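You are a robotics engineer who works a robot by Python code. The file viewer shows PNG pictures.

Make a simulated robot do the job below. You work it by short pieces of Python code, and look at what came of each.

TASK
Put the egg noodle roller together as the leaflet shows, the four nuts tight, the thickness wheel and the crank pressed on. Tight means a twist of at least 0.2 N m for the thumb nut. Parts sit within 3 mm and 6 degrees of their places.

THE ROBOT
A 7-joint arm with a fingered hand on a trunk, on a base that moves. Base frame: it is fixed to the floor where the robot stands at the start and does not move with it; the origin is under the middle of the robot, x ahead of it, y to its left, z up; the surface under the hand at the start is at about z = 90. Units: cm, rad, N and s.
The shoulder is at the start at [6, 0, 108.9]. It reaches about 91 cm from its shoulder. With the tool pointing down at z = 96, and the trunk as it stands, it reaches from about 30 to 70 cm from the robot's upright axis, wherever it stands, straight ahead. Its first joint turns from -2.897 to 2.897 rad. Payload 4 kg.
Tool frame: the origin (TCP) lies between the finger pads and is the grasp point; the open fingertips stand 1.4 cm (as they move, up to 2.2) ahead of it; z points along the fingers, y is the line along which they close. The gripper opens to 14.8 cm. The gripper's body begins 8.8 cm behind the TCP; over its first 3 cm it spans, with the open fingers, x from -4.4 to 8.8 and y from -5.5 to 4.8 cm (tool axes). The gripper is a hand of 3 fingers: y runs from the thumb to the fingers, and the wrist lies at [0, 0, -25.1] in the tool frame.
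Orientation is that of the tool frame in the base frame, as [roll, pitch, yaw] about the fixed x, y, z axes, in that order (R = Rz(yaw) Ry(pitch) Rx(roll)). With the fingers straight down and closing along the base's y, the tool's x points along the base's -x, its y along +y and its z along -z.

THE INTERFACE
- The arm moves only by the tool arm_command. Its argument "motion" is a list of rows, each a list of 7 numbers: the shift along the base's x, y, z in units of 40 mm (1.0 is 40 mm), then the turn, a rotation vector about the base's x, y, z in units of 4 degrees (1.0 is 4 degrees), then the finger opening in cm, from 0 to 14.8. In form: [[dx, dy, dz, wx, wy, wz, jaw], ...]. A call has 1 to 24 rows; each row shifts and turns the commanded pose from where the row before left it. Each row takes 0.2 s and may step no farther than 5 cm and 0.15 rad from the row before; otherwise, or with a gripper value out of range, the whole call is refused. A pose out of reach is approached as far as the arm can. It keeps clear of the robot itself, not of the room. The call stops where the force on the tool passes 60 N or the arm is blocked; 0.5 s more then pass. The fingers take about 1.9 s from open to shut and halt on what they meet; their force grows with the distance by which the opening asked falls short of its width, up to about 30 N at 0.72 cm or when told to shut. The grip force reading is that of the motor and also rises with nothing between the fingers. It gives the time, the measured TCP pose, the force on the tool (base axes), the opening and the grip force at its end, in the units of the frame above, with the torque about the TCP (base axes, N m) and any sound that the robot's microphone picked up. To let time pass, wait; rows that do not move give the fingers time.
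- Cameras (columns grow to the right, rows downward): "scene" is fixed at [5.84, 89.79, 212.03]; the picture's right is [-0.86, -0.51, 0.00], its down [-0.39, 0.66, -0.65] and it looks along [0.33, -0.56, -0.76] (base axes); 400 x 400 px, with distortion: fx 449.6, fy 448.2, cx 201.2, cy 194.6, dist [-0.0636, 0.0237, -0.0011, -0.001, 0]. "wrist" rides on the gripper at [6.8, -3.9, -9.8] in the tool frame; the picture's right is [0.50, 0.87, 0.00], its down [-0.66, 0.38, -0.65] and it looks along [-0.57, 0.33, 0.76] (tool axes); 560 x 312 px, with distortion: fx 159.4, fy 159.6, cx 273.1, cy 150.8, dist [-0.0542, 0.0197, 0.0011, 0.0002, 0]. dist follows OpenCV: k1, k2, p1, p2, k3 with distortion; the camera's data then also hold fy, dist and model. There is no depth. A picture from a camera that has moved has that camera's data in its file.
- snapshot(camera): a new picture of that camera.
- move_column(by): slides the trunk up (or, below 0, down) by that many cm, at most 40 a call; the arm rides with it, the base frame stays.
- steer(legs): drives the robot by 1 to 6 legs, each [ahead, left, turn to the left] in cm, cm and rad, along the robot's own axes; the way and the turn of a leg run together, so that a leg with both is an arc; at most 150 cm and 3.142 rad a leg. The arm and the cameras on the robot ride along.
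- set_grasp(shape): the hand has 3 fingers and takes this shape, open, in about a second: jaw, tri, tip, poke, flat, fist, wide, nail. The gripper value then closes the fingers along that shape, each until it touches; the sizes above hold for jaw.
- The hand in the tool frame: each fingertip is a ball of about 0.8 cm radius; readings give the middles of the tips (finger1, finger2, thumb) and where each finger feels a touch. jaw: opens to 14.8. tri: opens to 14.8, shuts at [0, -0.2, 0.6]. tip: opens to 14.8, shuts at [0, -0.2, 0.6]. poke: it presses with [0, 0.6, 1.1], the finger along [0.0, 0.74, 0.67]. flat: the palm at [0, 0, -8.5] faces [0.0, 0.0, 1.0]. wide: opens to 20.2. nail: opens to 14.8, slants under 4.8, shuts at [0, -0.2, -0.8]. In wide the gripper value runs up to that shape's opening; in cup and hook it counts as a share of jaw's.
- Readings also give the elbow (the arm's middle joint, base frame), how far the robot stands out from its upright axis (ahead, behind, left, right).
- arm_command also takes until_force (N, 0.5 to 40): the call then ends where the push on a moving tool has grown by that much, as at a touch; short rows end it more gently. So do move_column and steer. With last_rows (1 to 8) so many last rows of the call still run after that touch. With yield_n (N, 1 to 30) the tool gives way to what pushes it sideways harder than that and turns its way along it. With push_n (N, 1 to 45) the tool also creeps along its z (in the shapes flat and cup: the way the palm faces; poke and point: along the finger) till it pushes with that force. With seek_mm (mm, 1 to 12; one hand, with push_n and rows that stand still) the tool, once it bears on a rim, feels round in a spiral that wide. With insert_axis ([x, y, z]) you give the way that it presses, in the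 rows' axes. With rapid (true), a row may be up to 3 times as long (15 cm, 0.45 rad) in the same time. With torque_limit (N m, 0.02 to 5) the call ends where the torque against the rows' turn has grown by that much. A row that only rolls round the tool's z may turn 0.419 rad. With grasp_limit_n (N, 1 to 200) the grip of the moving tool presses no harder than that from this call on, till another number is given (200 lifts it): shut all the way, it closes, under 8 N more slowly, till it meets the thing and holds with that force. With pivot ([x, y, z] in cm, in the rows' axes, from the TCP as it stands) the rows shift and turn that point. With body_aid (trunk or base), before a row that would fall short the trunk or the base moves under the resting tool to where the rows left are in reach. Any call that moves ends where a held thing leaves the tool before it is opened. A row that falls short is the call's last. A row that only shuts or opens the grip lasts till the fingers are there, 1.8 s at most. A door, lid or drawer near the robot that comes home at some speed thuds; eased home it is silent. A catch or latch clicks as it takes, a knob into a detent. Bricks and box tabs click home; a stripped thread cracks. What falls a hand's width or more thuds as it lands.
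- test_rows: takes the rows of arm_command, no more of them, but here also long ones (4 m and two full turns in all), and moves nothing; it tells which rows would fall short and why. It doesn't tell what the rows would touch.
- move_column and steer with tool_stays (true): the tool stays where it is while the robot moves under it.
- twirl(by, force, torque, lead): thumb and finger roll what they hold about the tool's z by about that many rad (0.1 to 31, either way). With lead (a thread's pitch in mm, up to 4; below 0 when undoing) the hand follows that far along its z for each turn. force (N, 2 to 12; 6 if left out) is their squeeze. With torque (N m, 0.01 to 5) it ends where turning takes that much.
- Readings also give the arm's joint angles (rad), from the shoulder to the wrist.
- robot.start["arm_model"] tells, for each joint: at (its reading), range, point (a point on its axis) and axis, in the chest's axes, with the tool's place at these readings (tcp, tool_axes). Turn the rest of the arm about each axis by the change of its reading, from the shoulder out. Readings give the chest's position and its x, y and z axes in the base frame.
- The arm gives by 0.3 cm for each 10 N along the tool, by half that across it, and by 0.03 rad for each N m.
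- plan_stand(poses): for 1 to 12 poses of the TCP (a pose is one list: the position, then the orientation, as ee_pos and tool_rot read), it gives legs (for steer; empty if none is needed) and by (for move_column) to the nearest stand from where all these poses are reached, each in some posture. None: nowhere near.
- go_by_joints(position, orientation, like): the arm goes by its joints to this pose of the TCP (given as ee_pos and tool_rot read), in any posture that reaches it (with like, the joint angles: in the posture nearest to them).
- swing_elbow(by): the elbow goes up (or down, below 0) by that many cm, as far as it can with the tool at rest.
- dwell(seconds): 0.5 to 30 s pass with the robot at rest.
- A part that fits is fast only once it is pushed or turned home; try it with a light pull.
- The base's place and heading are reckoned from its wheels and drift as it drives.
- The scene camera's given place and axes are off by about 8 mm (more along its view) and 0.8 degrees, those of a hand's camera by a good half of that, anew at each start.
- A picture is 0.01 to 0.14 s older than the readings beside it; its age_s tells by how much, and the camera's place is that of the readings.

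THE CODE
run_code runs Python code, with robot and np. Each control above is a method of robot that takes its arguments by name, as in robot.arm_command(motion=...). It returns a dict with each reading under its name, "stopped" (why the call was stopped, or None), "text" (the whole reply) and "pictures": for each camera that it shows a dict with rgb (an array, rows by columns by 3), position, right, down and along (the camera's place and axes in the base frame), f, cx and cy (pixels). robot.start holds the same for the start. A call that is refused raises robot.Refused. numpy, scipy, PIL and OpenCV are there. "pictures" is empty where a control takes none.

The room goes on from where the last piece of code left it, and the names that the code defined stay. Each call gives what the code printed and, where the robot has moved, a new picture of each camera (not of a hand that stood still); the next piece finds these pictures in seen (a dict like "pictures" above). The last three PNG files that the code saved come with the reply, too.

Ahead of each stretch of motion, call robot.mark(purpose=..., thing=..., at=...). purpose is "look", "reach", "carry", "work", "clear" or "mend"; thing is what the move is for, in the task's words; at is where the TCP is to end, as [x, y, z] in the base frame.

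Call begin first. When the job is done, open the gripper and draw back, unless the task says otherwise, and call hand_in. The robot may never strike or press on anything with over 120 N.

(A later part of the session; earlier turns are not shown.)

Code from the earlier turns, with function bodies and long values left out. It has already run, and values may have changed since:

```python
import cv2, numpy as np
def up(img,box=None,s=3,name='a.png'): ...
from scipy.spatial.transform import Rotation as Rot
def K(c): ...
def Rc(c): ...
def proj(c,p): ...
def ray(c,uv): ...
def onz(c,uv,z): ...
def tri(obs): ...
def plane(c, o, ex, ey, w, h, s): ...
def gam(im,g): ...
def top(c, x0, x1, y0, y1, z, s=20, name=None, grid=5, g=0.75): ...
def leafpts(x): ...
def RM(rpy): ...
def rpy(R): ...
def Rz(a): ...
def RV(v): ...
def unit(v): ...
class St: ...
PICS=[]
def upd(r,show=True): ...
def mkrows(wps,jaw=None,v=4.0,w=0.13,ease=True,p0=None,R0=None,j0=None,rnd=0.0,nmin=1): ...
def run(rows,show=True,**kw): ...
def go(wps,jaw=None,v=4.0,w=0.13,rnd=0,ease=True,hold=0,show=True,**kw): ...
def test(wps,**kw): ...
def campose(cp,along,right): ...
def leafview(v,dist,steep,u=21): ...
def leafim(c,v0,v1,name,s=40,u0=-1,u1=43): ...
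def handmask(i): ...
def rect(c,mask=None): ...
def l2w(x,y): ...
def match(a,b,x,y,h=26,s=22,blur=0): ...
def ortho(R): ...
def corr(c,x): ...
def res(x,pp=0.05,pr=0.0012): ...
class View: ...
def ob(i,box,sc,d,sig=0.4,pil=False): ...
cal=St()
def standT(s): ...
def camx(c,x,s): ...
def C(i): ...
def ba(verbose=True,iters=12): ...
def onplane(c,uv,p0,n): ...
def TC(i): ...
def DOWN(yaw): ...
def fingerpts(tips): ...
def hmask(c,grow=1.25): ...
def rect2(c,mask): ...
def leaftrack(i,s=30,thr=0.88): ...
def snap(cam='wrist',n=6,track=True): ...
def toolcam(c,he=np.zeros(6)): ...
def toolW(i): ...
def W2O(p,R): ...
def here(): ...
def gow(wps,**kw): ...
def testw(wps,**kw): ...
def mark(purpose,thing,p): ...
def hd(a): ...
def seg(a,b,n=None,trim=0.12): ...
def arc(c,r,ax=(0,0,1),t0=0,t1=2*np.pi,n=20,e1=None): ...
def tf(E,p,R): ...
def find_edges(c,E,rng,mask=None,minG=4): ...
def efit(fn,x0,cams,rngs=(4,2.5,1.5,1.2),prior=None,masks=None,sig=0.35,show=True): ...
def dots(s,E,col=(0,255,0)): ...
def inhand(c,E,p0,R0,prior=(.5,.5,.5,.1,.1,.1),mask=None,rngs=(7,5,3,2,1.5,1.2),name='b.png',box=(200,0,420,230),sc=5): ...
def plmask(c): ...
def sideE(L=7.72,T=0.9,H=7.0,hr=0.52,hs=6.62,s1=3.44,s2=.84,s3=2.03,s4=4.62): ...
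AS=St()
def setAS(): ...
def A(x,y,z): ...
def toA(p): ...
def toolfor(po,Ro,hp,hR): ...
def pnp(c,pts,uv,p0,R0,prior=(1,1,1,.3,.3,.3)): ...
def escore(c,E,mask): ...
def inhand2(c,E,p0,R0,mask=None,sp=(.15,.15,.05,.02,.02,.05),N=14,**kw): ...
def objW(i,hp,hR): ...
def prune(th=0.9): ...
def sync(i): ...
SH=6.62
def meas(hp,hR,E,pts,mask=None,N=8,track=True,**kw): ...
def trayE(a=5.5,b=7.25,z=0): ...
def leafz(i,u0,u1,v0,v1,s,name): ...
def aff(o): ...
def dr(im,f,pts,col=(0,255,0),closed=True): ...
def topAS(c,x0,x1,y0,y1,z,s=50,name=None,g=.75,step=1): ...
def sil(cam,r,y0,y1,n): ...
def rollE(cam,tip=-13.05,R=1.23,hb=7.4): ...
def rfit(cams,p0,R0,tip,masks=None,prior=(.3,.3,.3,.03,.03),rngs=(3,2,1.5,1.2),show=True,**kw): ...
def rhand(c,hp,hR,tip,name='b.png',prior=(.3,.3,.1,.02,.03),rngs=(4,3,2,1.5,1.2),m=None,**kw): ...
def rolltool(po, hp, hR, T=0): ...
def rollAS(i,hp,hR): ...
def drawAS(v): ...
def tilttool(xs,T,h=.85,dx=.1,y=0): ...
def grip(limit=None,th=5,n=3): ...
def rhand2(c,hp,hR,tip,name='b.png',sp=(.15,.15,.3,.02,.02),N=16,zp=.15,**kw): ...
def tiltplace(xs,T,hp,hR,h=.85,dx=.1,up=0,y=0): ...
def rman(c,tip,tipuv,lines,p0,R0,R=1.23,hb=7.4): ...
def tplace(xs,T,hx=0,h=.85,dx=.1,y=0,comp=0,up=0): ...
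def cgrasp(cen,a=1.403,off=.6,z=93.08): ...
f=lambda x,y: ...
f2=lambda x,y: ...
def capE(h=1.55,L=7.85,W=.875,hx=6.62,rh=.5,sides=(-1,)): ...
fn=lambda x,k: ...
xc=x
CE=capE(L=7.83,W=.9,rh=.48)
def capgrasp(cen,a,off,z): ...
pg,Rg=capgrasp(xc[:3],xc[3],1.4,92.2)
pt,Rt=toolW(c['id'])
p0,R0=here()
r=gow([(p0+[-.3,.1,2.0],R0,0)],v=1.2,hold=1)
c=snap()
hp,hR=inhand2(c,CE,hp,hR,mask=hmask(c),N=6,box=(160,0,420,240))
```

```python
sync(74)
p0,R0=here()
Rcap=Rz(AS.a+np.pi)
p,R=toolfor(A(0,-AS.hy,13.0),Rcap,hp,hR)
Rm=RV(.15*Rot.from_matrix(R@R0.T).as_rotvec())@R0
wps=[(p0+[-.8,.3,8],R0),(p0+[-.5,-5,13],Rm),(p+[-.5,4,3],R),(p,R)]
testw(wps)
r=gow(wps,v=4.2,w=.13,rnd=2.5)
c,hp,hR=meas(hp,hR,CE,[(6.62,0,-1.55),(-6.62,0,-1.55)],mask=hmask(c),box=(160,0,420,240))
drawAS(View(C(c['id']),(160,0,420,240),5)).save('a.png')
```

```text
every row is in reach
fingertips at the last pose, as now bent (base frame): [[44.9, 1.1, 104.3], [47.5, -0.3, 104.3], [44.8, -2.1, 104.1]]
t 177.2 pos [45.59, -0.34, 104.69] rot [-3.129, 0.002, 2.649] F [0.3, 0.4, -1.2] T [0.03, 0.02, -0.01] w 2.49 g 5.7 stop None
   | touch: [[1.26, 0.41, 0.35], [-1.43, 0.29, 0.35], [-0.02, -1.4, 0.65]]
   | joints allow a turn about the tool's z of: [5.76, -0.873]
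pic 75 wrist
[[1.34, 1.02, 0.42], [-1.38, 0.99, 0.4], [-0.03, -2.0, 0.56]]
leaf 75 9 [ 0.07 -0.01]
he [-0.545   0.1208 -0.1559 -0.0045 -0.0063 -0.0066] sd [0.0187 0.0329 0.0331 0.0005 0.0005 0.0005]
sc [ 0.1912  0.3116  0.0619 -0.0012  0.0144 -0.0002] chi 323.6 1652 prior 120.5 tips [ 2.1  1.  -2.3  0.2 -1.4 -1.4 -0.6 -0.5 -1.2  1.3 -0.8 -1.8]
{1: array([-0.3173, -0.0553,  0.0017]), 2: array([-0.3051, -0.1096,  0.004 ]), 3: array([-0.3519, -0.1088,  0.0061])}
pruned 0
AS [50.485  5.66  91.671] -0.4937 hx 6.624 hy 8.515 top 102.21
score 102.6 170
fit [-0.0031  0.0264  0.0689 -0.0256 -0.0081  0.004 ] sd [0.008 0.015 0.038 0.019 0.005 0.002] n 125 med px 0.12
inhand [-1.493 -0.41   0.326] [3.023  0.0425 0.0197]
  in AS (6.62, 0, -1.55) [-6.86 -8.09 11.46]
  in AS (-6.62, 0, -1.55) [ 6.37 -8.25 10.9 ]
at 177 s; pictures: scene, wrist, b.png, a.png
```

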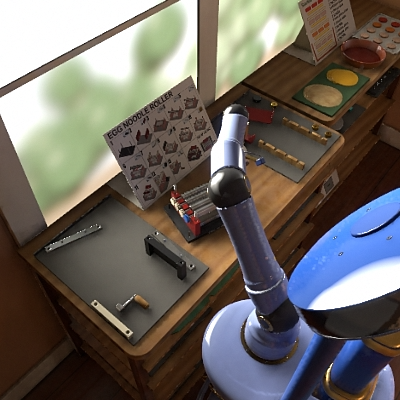

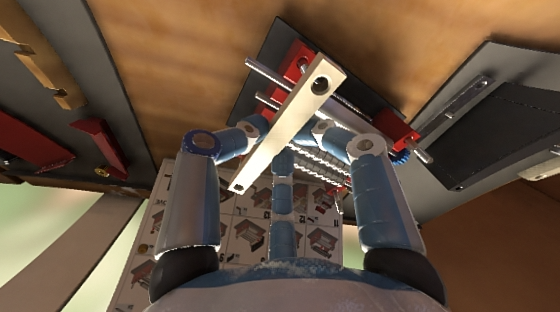

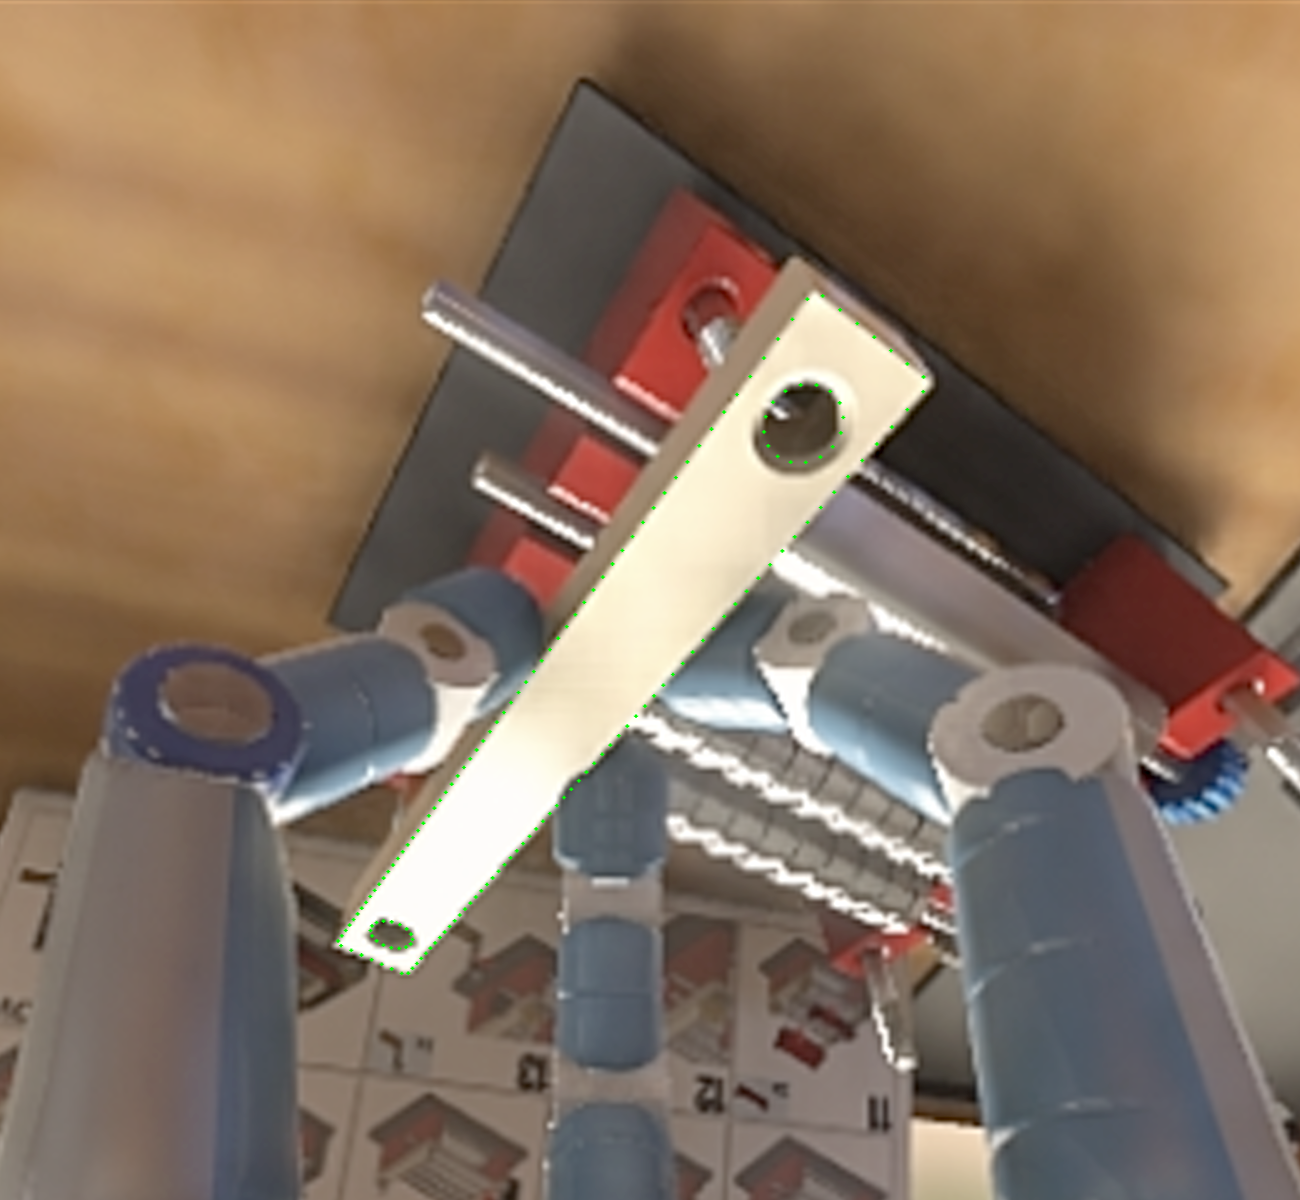

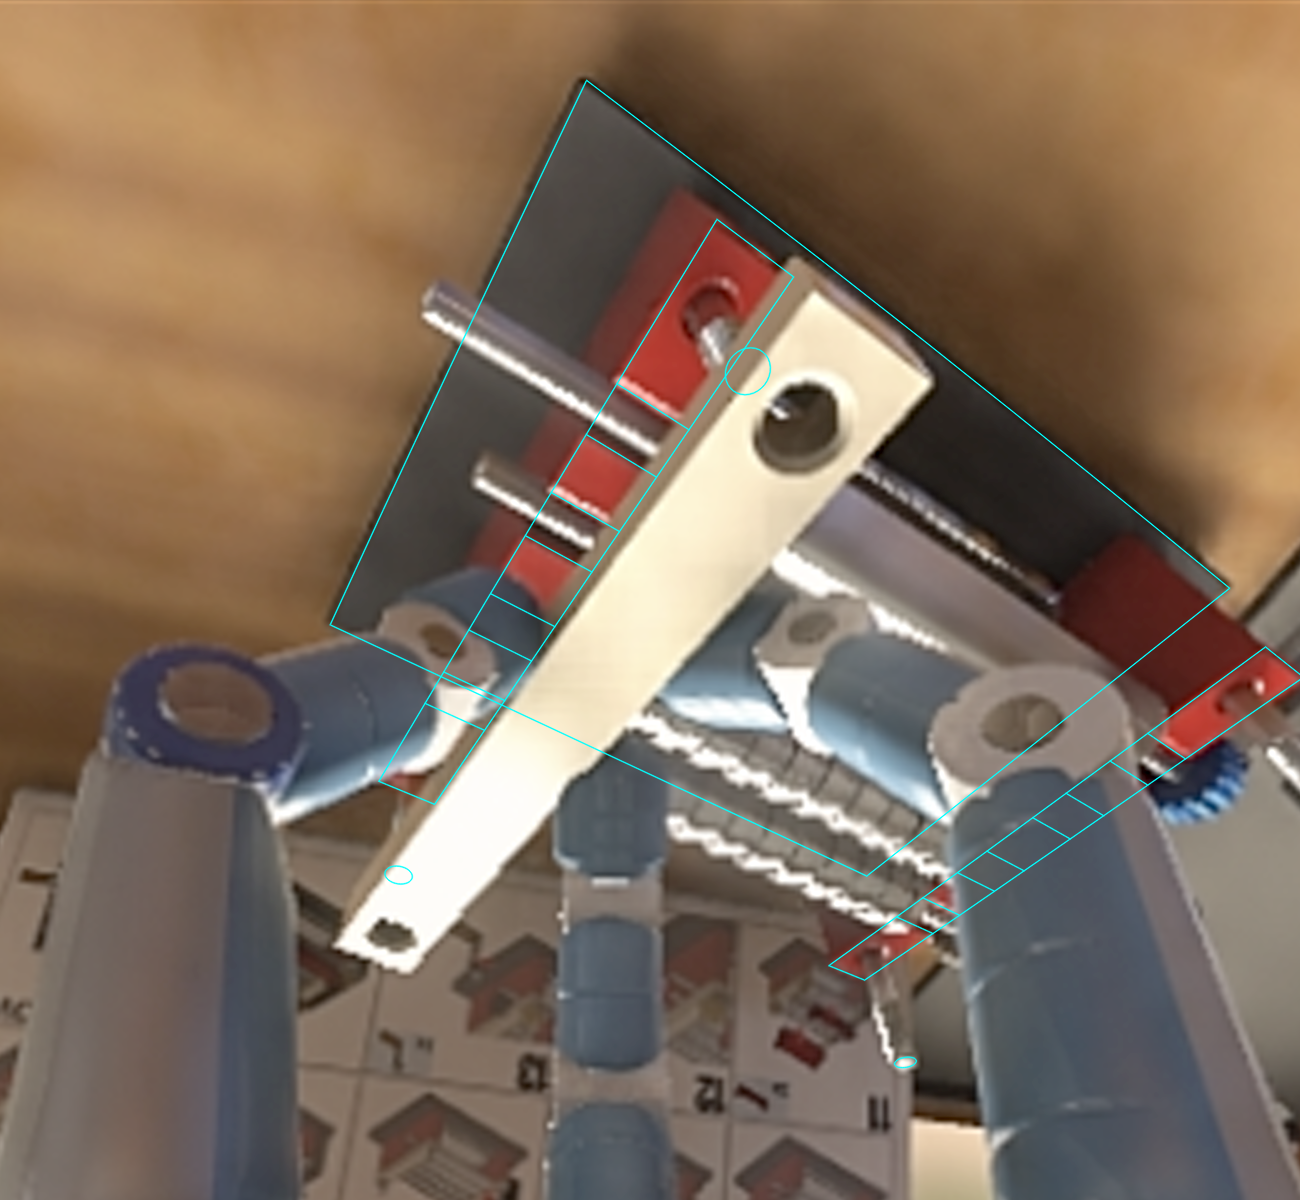

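```python
print(hR.round(2))
def capE2(h=1.55,L=7.83,W=.9,s=1):
    return np.concatenate([capE(L=L,W=W,rh=.5),seg([-L,s*W,-h],[L,s*W,-h]),seg([L,-W,-h],[L,W,-h]),seg([L,s*W,0],[L,s*W,-h])])
for i,(hp_,hR_) in((73,(np.array([-1.4,-.447,.014]),RM([3.129,-.011,.012]))),(75,(hp,hR))):
    tc=TC(i)
    fn=lambda x,k:tf(capE2(h=x[6],W=x[7]),hp_+x[:3],RV(x[3:6])@hR_)
    x=efit(fn,[0,0,0,0,0,0,1.55,.9],[tc],masks=[hmask(PICS[i],1.1)],prior=(.3,.3,.3,.1,.05,.05,.03,.03),rngs=(2.5,2,1.5,1.2))
    hp2,hR2=hp_+x[:3],RV(x[3:6])@hR_; print(hp2,rpy(hR2))
    View(tc,(200,30,370,220),7).dots(fn(x,0)).save('a.png' if i==73 else 'b.png')
po,Ro=objW(75,hp2,hR2)
for q in[(6.62,0,-1.55),(-6.62,0,-1.55)]: print(toA(po+Ro@np.array(q)).round(2))
```

```text
[[ 1.    0.02 -0.04]
 [ 0.02 -0.99 -0.12]
 [-0.04  0.12 -0.99]]
fit [-0.0058 -0.0169 -0.0601  0.0265  0.0063 -0.0025  1.5583  0.9029] sd [0.004 0.011 0.026 0.006 0.003 0.001 0.029 0.005] n 199 med px 0.08
[-1.40575134 -0.46388373 -0.04605012] [-3.12764835 -0.00498554  0.00927576]
fit [ 0.0359 -0.0792 -0.2123  0.0917  0.0235 -0.0134  1.5708  0.9059] sd [0.007 0.015 0.035 0.006 0.004 0.002 0.029 0.005] n 186 med px 0.11
[-1.4575024  -0.48934997  0.11389083] [3.11511238 0.06458893 0.01128776]
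[-6.92 -8.37 11.81]
[ 6.29 -8.42 10.96]
at 177 s; pictures: a.png, b.png
```

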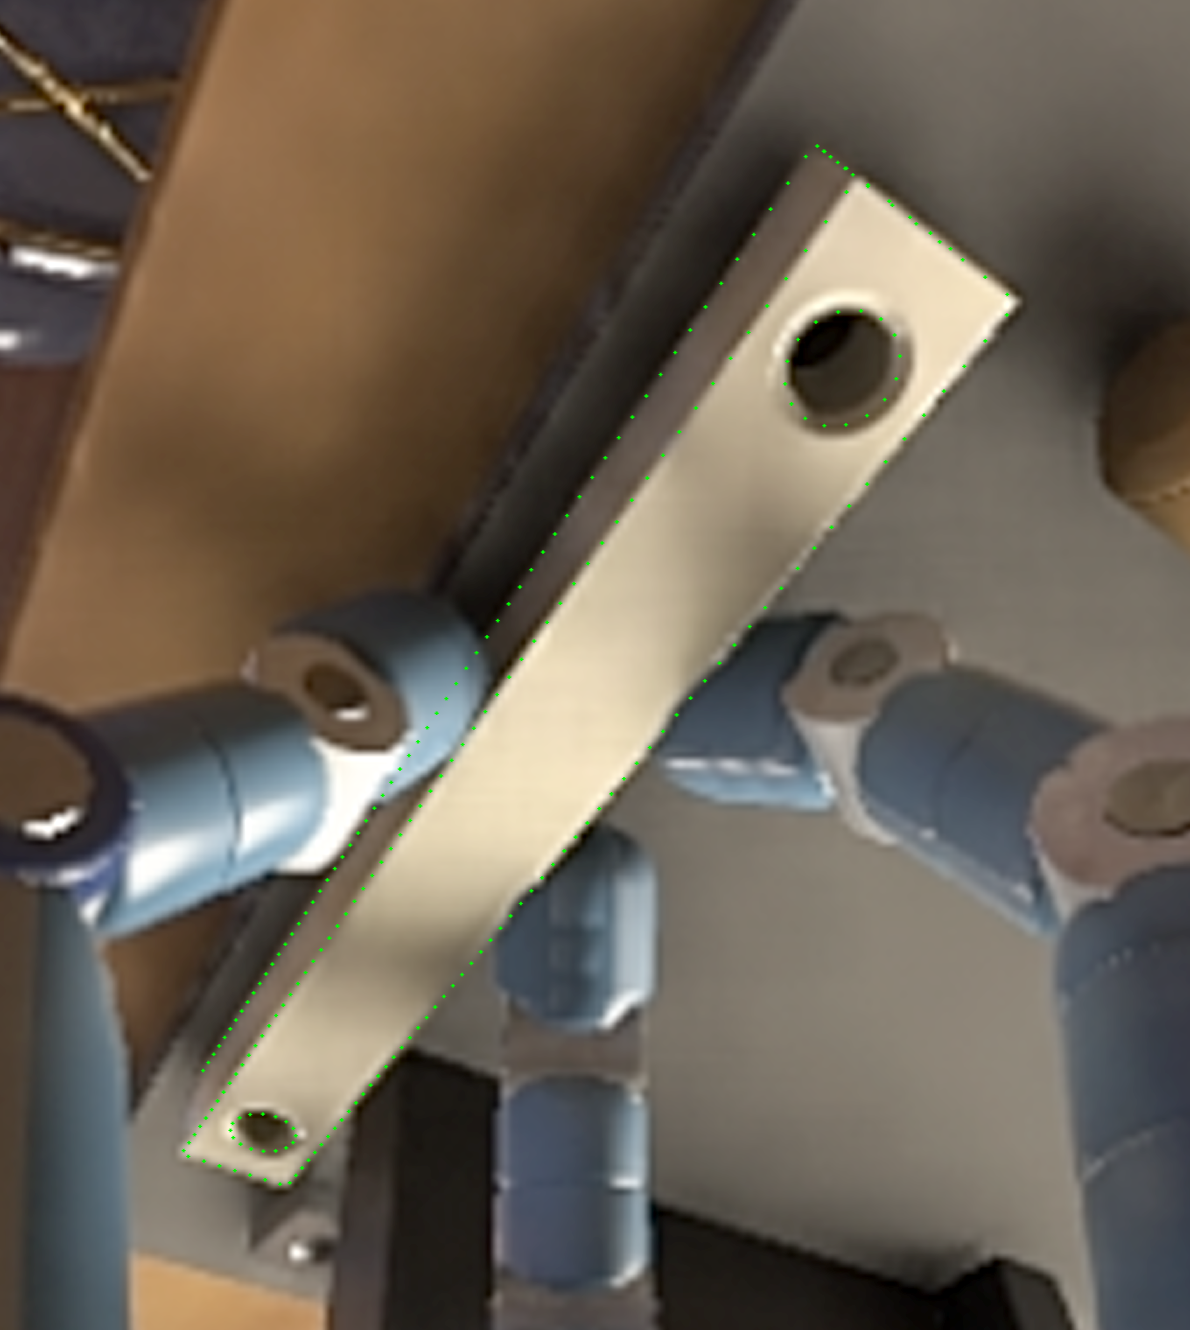

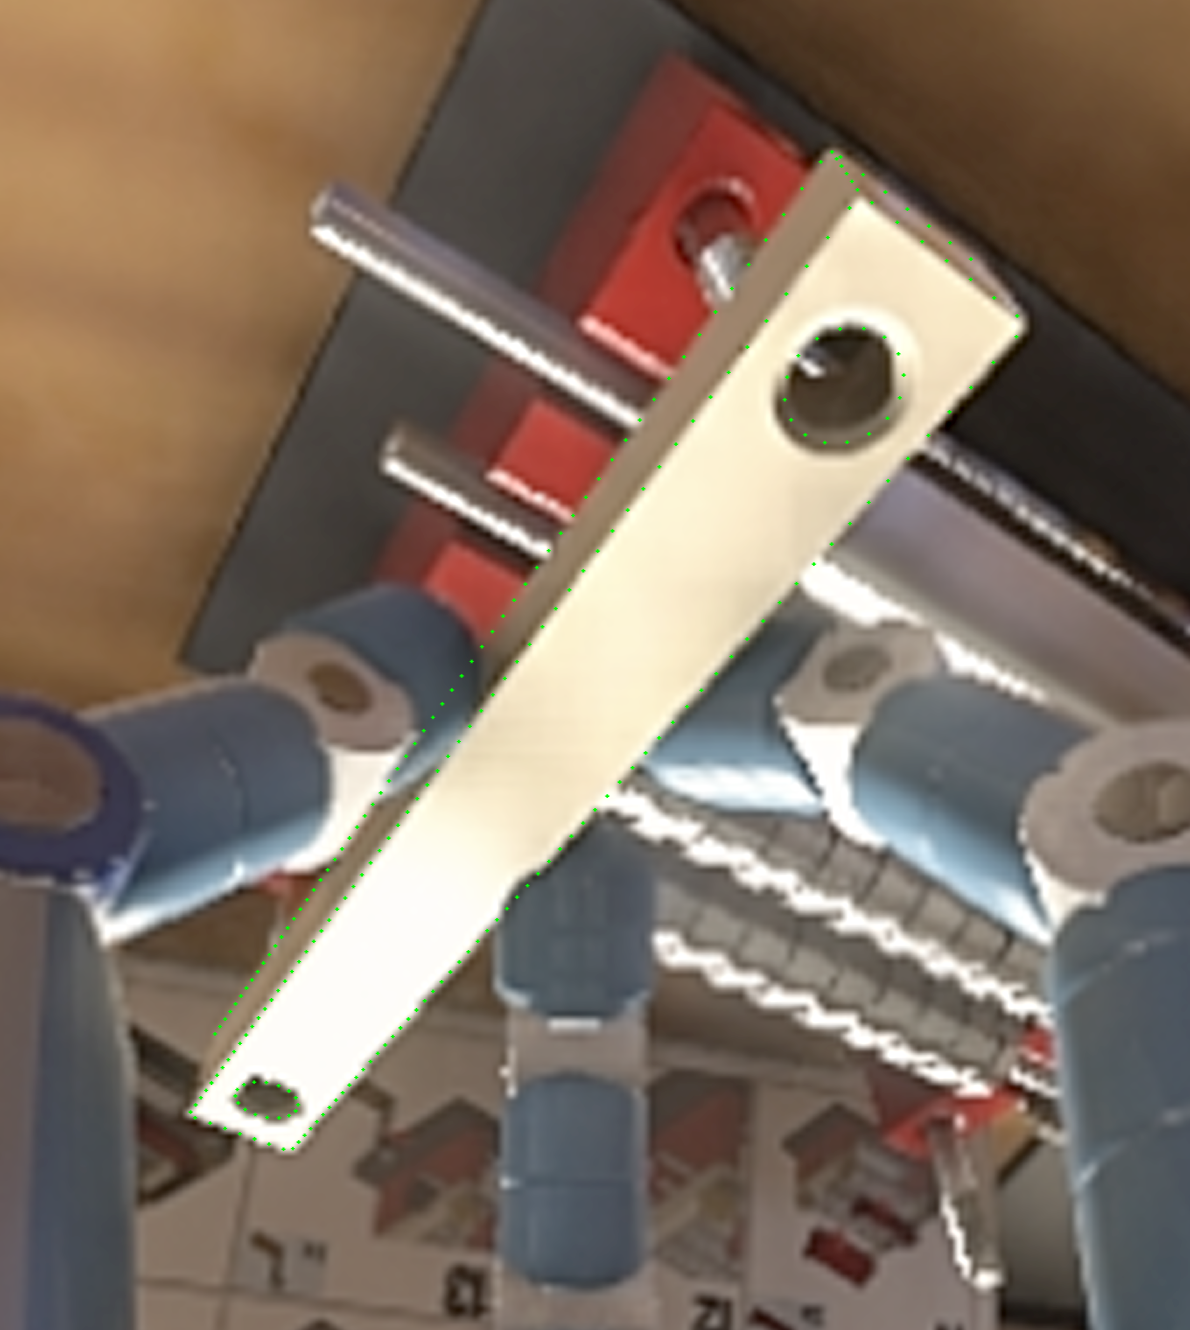

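```python
hp,hR=hp2,hR2
CE2=capE2(h=1.56,W=.903)
def capfit(c,hp,hR,E=None,name='b.png'):
    E=CE2 if E is None else E
    tc=TC(c); fn=lambda x,k:tf(E,hp+x[:3],RV(x[3:6])@hR)
    x=efit(fn,np.zeros(6),[tc],masks=[hmask(c,1.1)],prior=(.3,.3,.3,.1,.08,.05),rngs=(4,3,2.5,2,1.5,1.2))
    hp2,hR2=hp+x[:3],RV(x[3:6])@hR; print('inhand',hp2.round(3),rpy(hR2).round(3))
    if name: View(tc,(200,20,390,220),6).dots(fn(x,0)).save(name)
    po,Ro=objW(c['id'],hp2,hR2)
    print([toA(po+Ro@np.array(q)).round(2) for q in[(6.62,0,-1.56),(-6.62,0,-1.56)]])
    return hp2,hR2
sync(75)
hRp=RV([0,.008,0])@hR
p1,R=toolfor(A(0,-AS.hy,10.6+1.56+.45),Rcap,hp,hRp)
p2=p1-[0,0,1.0]
r=gow([(p1,R),(p2,R)],v=.45,w=.04,until_force=2.5,ease=False)
c=snap(); hp,hR=capfit(c,hp,hR)
```

```text
t 178.5 pos [45.77, -0.54, 103.26] rot [-3.11, 0.077, 2.661] F [0.4, -1.1, -1.7] T [0.02, 0.0, 0.04] w 2.43 g 6.2 stop None
   | touch: [[1.29, 0.25, 0.44], [-1.37, 0.32, 0.36], [0.0, -1.48, 0.62]]
   | joints allow a turn about the tool's z of: [5.76, -0.873]
pic 76 wrist
fit [ 0.01   -0.0662 -0.0167 -0.0067  0.0113  0.0006] sd [0.006 0.008 0.02  0.004 0.003 0.001] n 188 med px 0.12
inhand [-1.447 -0.556  0.097] [3.109 0.076 0.011]
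[array([-6.53, -8.51, 10.06]), array([ 6.71, -8.44, 10.08])]
at 178 s; pictures: scene, wrist, b.png
```

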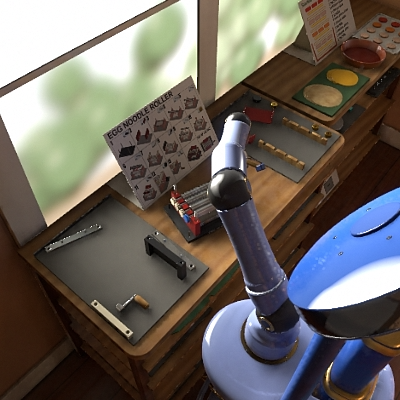

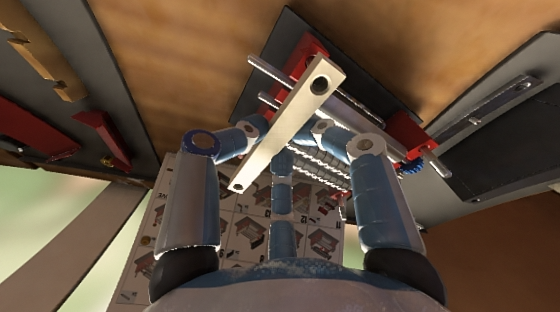

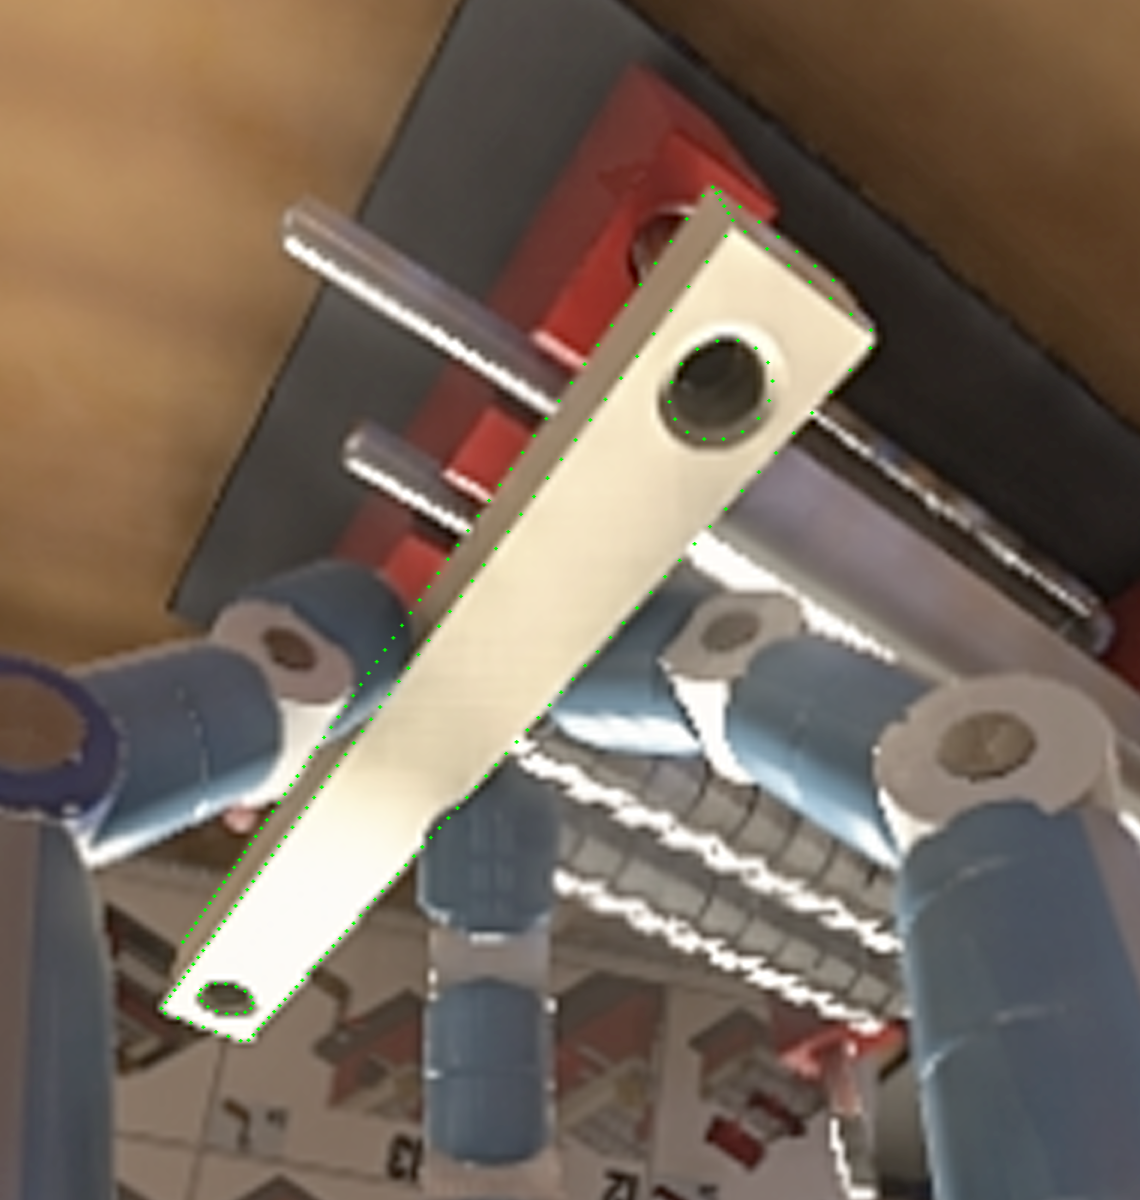

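```python
p0,R0=here()
p=p0+AS.R@np.array([-.07,-.02,-3.0])
r=gow([(p,R0)],v=1.2,until_force=3)
c=snap(); hp,hR=capfit(c,hp,hR)
```

```text
t 180.5 pos [45.83, -0.62, 100.49] rot [-3.11, 0.077, 2.661] F [2.5, -1.3, -2.6] T [-0.02, 0.02, -0.01] w 2.62 g 5.6 stop stopped in row 5: the force on the tool changed by as much as was asked; the commanded pose now lies on the row's line, as far along as the tool got
   | touch: [[1.37, 0.34, 0.37], [-1.49, 0.24, 0.44], [-0.04, -1.48, 0.64]]
   | joints allow a turn about the tool's z of: [5.76, -0.873]
   | stopped in row 5: the force on the tool changed by as much as was asked; the commanded pose now lies on the row's line, as far along as the tool got
pic 77 wrist
fit [-0.0717 -0.0291  0.0693  0.0114  0.039   0.0048] sd [0.006 0.008 0.018 0.004 0.002 0.001] n 184 med px 0.09
inhand [-1.519 -0.585  0.166] [3.121 0.115 0.017]
[array([-6.56, -8.51,  7.55]), array([ 6.67, -8.55,  7.05])]
at 181 s; pictures: scene, wrist, b.png
```

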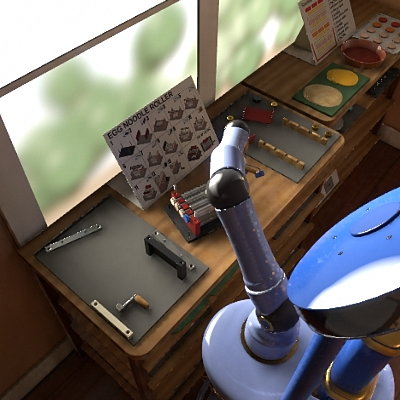

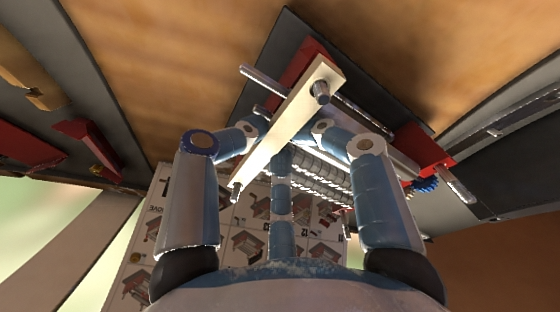

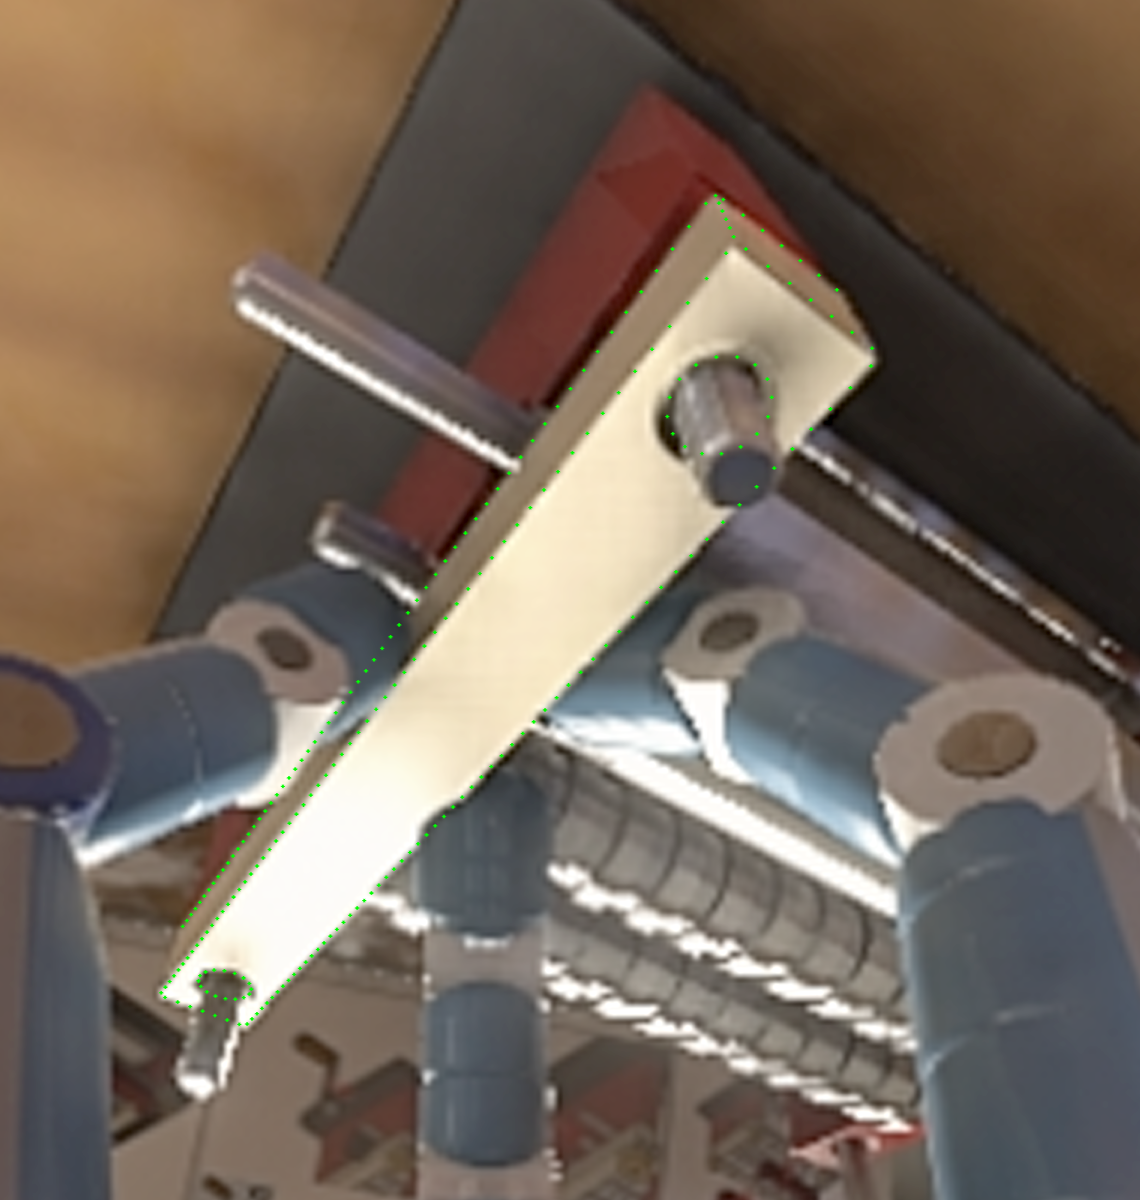

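```python
mark('clear','cream cap',here()[0]+[0,0,6])
r=run([[0]*6+[3.2],[0]*6+[3.8],[0]*6+[3.8]])
c=snap()
v=View(C(c['id']),(200,20,390,220),6); v.dots(tf(CE2,A(0,-AS.hy,SH+1.56),Rcap)).save('a.png')
```

```text
t 182.4 pos [45.83, -0.56, 100.54] rot [-3.11, 0.079, 2.661] F [0.1, -0.7, 1.1] T [0.03, 0.01, 0.0] w 3.62 g 0.0 stop None
   | mean force: [0.9, -0.48, -0.18]
   | touch: [[2.19, 0.82, 1.42], -, -]
   | joints allow a turn about the tool's z of: [5.76, -0.873]
pic 78 wrist
at 182 s; pictures: scene, wrist, a.png
```

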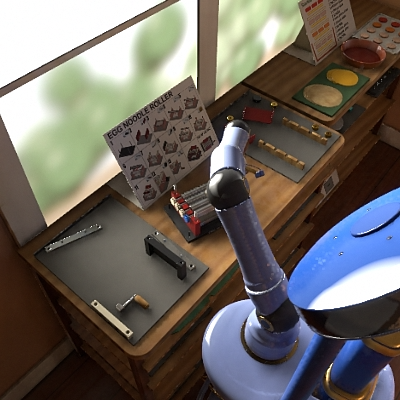

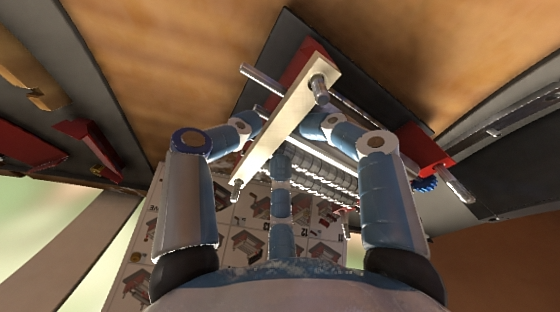

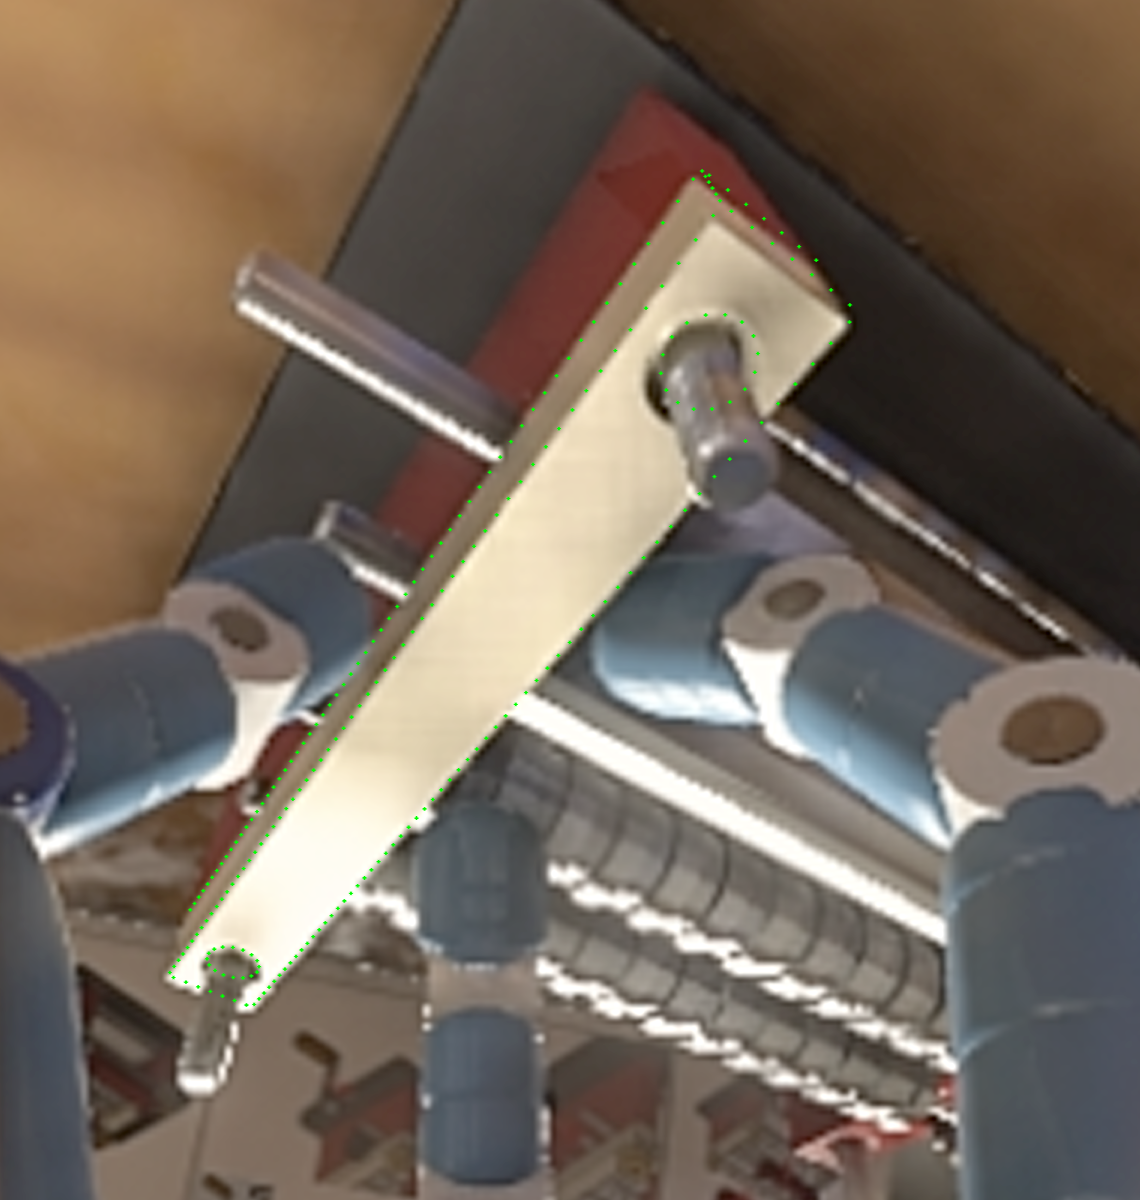

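```python
p0,R0=here()
a1=2.965; cen1=cal.X['cap1b']+6.62*hd(a1)
pg,Rg=capgrasp(cen1,a1,0,92.2)
wps=[(p0+[0,0,6.5],R0,3.8),(pg+[-1,-14,14],Rg,3.8),(pg+[0,0,4.5],Rg,3.8)]
testw(wps)
mark('reach','second cream cap',pg)
r=gow(wps,v=4.5,rnd=2.5)
c=snap(); cc=C(c['id'])
cams=[C(71),cc,C(69)]; ms=[hmask(PICS[71]),hmask(c),None]
fn=lambda x,k:tf(capE(L=7.83,W=.903),x[:3],Rz(x[3]))
xc=efit(fn,[cen1[0],cen1[1],92.2,a1],cams,masks=ms,prior=(.3,.3,.05,.03),rngs=(3,2,1.5,1.2))
View(cc,(130,0,420,240),4.8).dots(fn(xc,0)).save('a.png')
```

```text
every row is in reach
fingertips at the last pose, as now bent (base frame): [[53.0, 56.9, 96.2], [57.3, 56.1, 96.1], [54.3, 52.6, 96.1]]
t 186.3 pos [54.83, 55.34, 96.61] rot [-3.139, 0.001, 2.956] F [0.5, 0.6, 0.7] T [0.0, -0.04, -0.01] w 3.68 g 0.2 stop None
   | joints allow a turn about the tool's z of: [4.887, -1.92]
pic 79 wrist
fit [54.011  54.4448 92.3104  2.9588] sd [0.01  0.004 0.013 0.001] n 393 med px 0.28
at 186 s; pictures: scene, wrist, a.png
```

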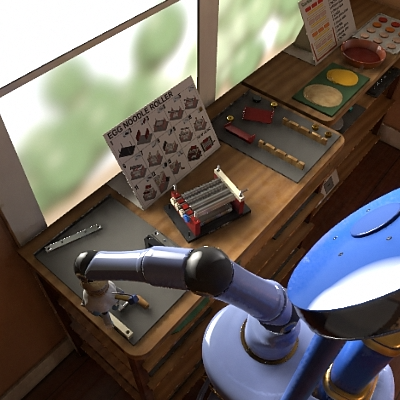

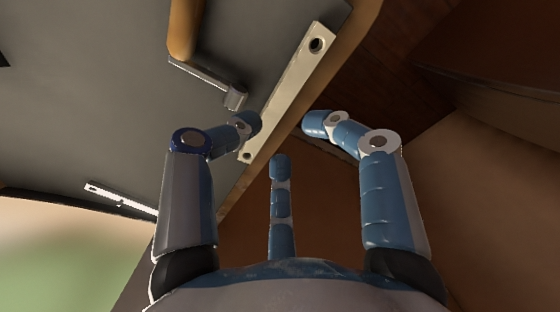

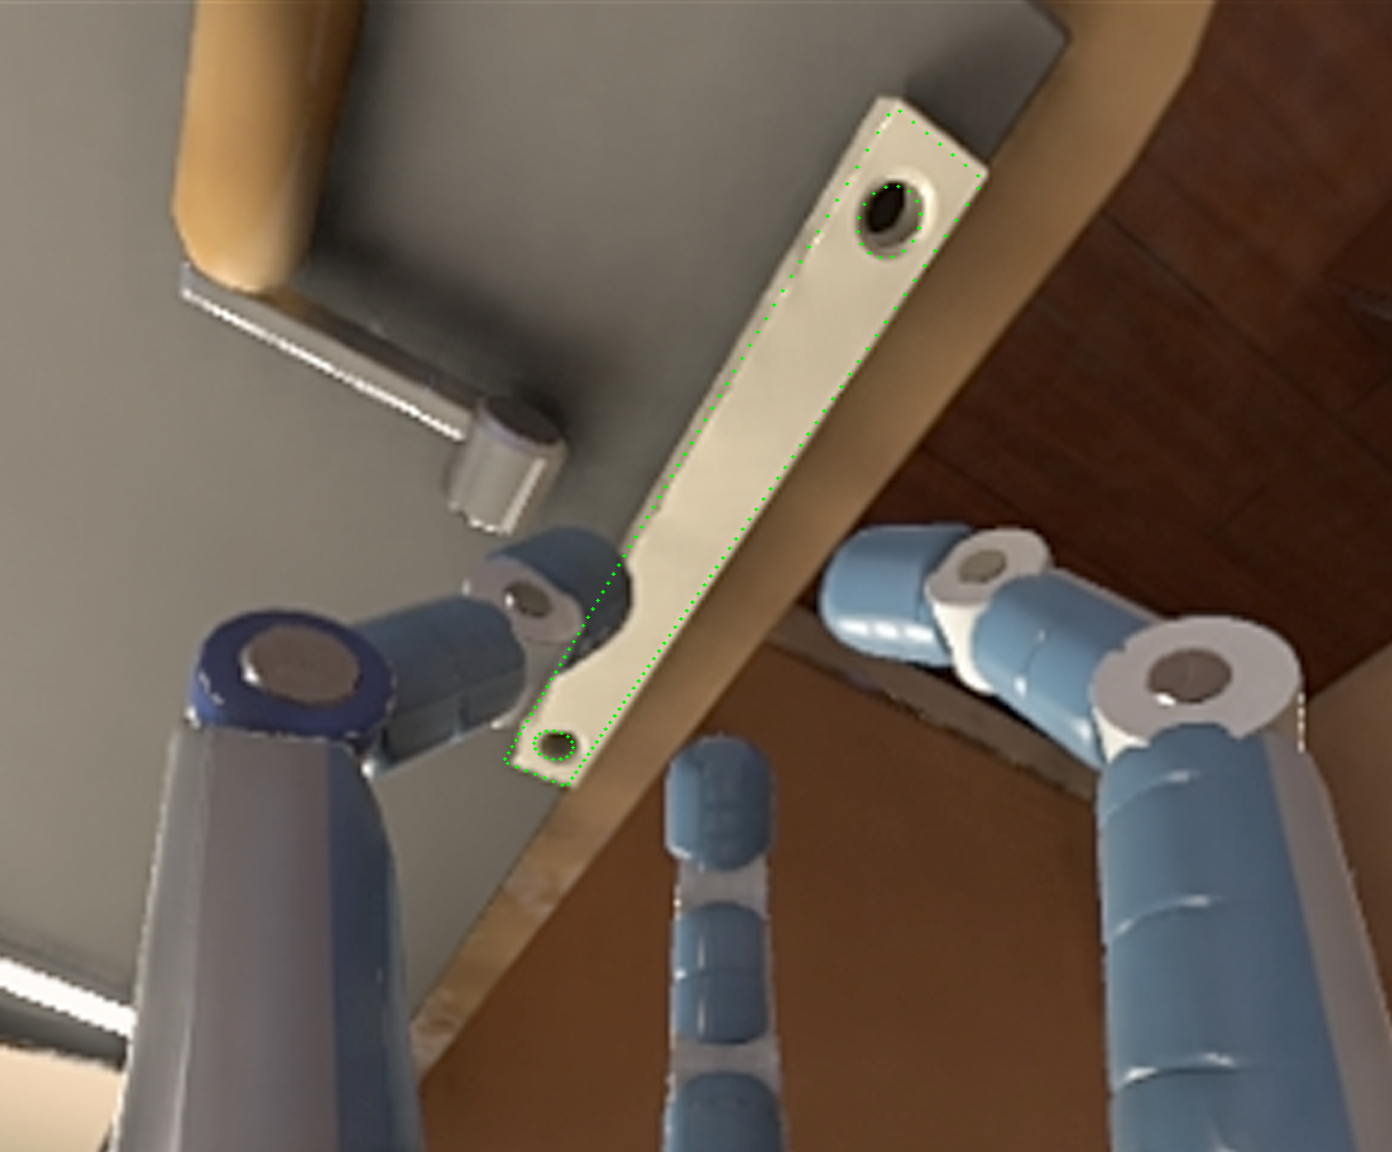

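```python
xc=efit(fn,xc,[cc],masks=[hmask(c)],prior=(.3,.3,.1,.03),rngs=(2,1.5,1.2))
print(onz(cc,[[130+566/4.8,450/4.8],[130+520/4.8,528/4.8]],91.6))
sync(79)
pg,Rg=capgrasp(xc[:3],xc[3],0,xc[2]-.06); pg+=.05*Rg[:,1]
r=gow([(pg,Rg,3.8)],v=2.0,until_force=5)
r=run([[0]*6+[2.8],[0]*6+[0],[0]*6+[0]],grasp_limit_n=7); print(r['fingertips'])
if r['gripper_force']<4: r=grip(7,4)
c=snap()
pt,Rt=toolW(c['id']); hp=Rt.T@(xc[:3]-pt); hR=Rt.T@Rz(xc[3])
if r['gripper_force']>4 and r['gripper_width']>1.8:
    mark('carry','second cream cap',A(0,9.0,8.6))
    p0,R0=here(); r=gow([(p0+[0,0,2.5],R0,0)],v=1.3)
    c=snap()
hp,hR=capfit(c,hp,hR)
```

```text
fit [53.9263 54.5364 92.3882  2.9719] sd [0.007 0.006 0.017 0.001] n 145 med px 0.12
[[53.22952451 51.68110061 91.6       ]
 [55.232452   51.16203121 91.6       ]]
t 188.4 pos [54.88, 55.29, 92.41] rot [3.14, -0.003, 2.962] F [0.1, -0.9, -0.5] T [0.01, 0.0, -0.02] w 3.68 g 0.1 stop None
   | joints allow a turn about the tool's z of: [4.887, -2.793]
t 189.8 pos [54.88, 55.29, 92.43] rot [3.14, -0.003, 2.962] F [0.1, 0.0, -0.2] T [-0.01, -0.01, -0.01] w 2.81 g 6.7 stop None
   | mean force: [0.1, -0.58, -0.1]
   | touch: [[1.34, 0.32, 0.39], [-1.44, 0.37, 0.38], [0.0, -1.35, 0.41]]
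   | joints allow a turn about the tool's z of: [4.887, -2.793]
[[1.42, 0.99, 0.37], [-1.46, 0.97, 0.37], [0.0, -1.99, 0.5]]
pic 80 wrist
t 190.7 pos [54.81, 55.31, 94.97] rot [3.14, -0.001, 2.962] F [0.4, 0.2, -1.2] T [0.01, 0.0, 0.02] w 2.71 g 6.9 stop None
   | touch: [[1.4, 0.32, 0.41], [-1.4, 0.24, 0.38], [-0.06, -1.48, 0.51]]
   | joints allow a turn about the tool's z of: [4.887, -2.793]
pic 81 wrist
fit [-0.0007  0.0885  0.1803  0.0016 -0.0041  0.0126] sd [0.007 0.007 0.018 0.004 0.003 0.001] n 188 med px 0.09
inhand [-0.026 -0.543  0.121] [-3.139 -0.005  0.011]
[array([-26.37,  42.92,   1.5 ]), array([-13.76,  46.96,   1.56])]
at 191 s; pictures: scene, wrist, b.png
```

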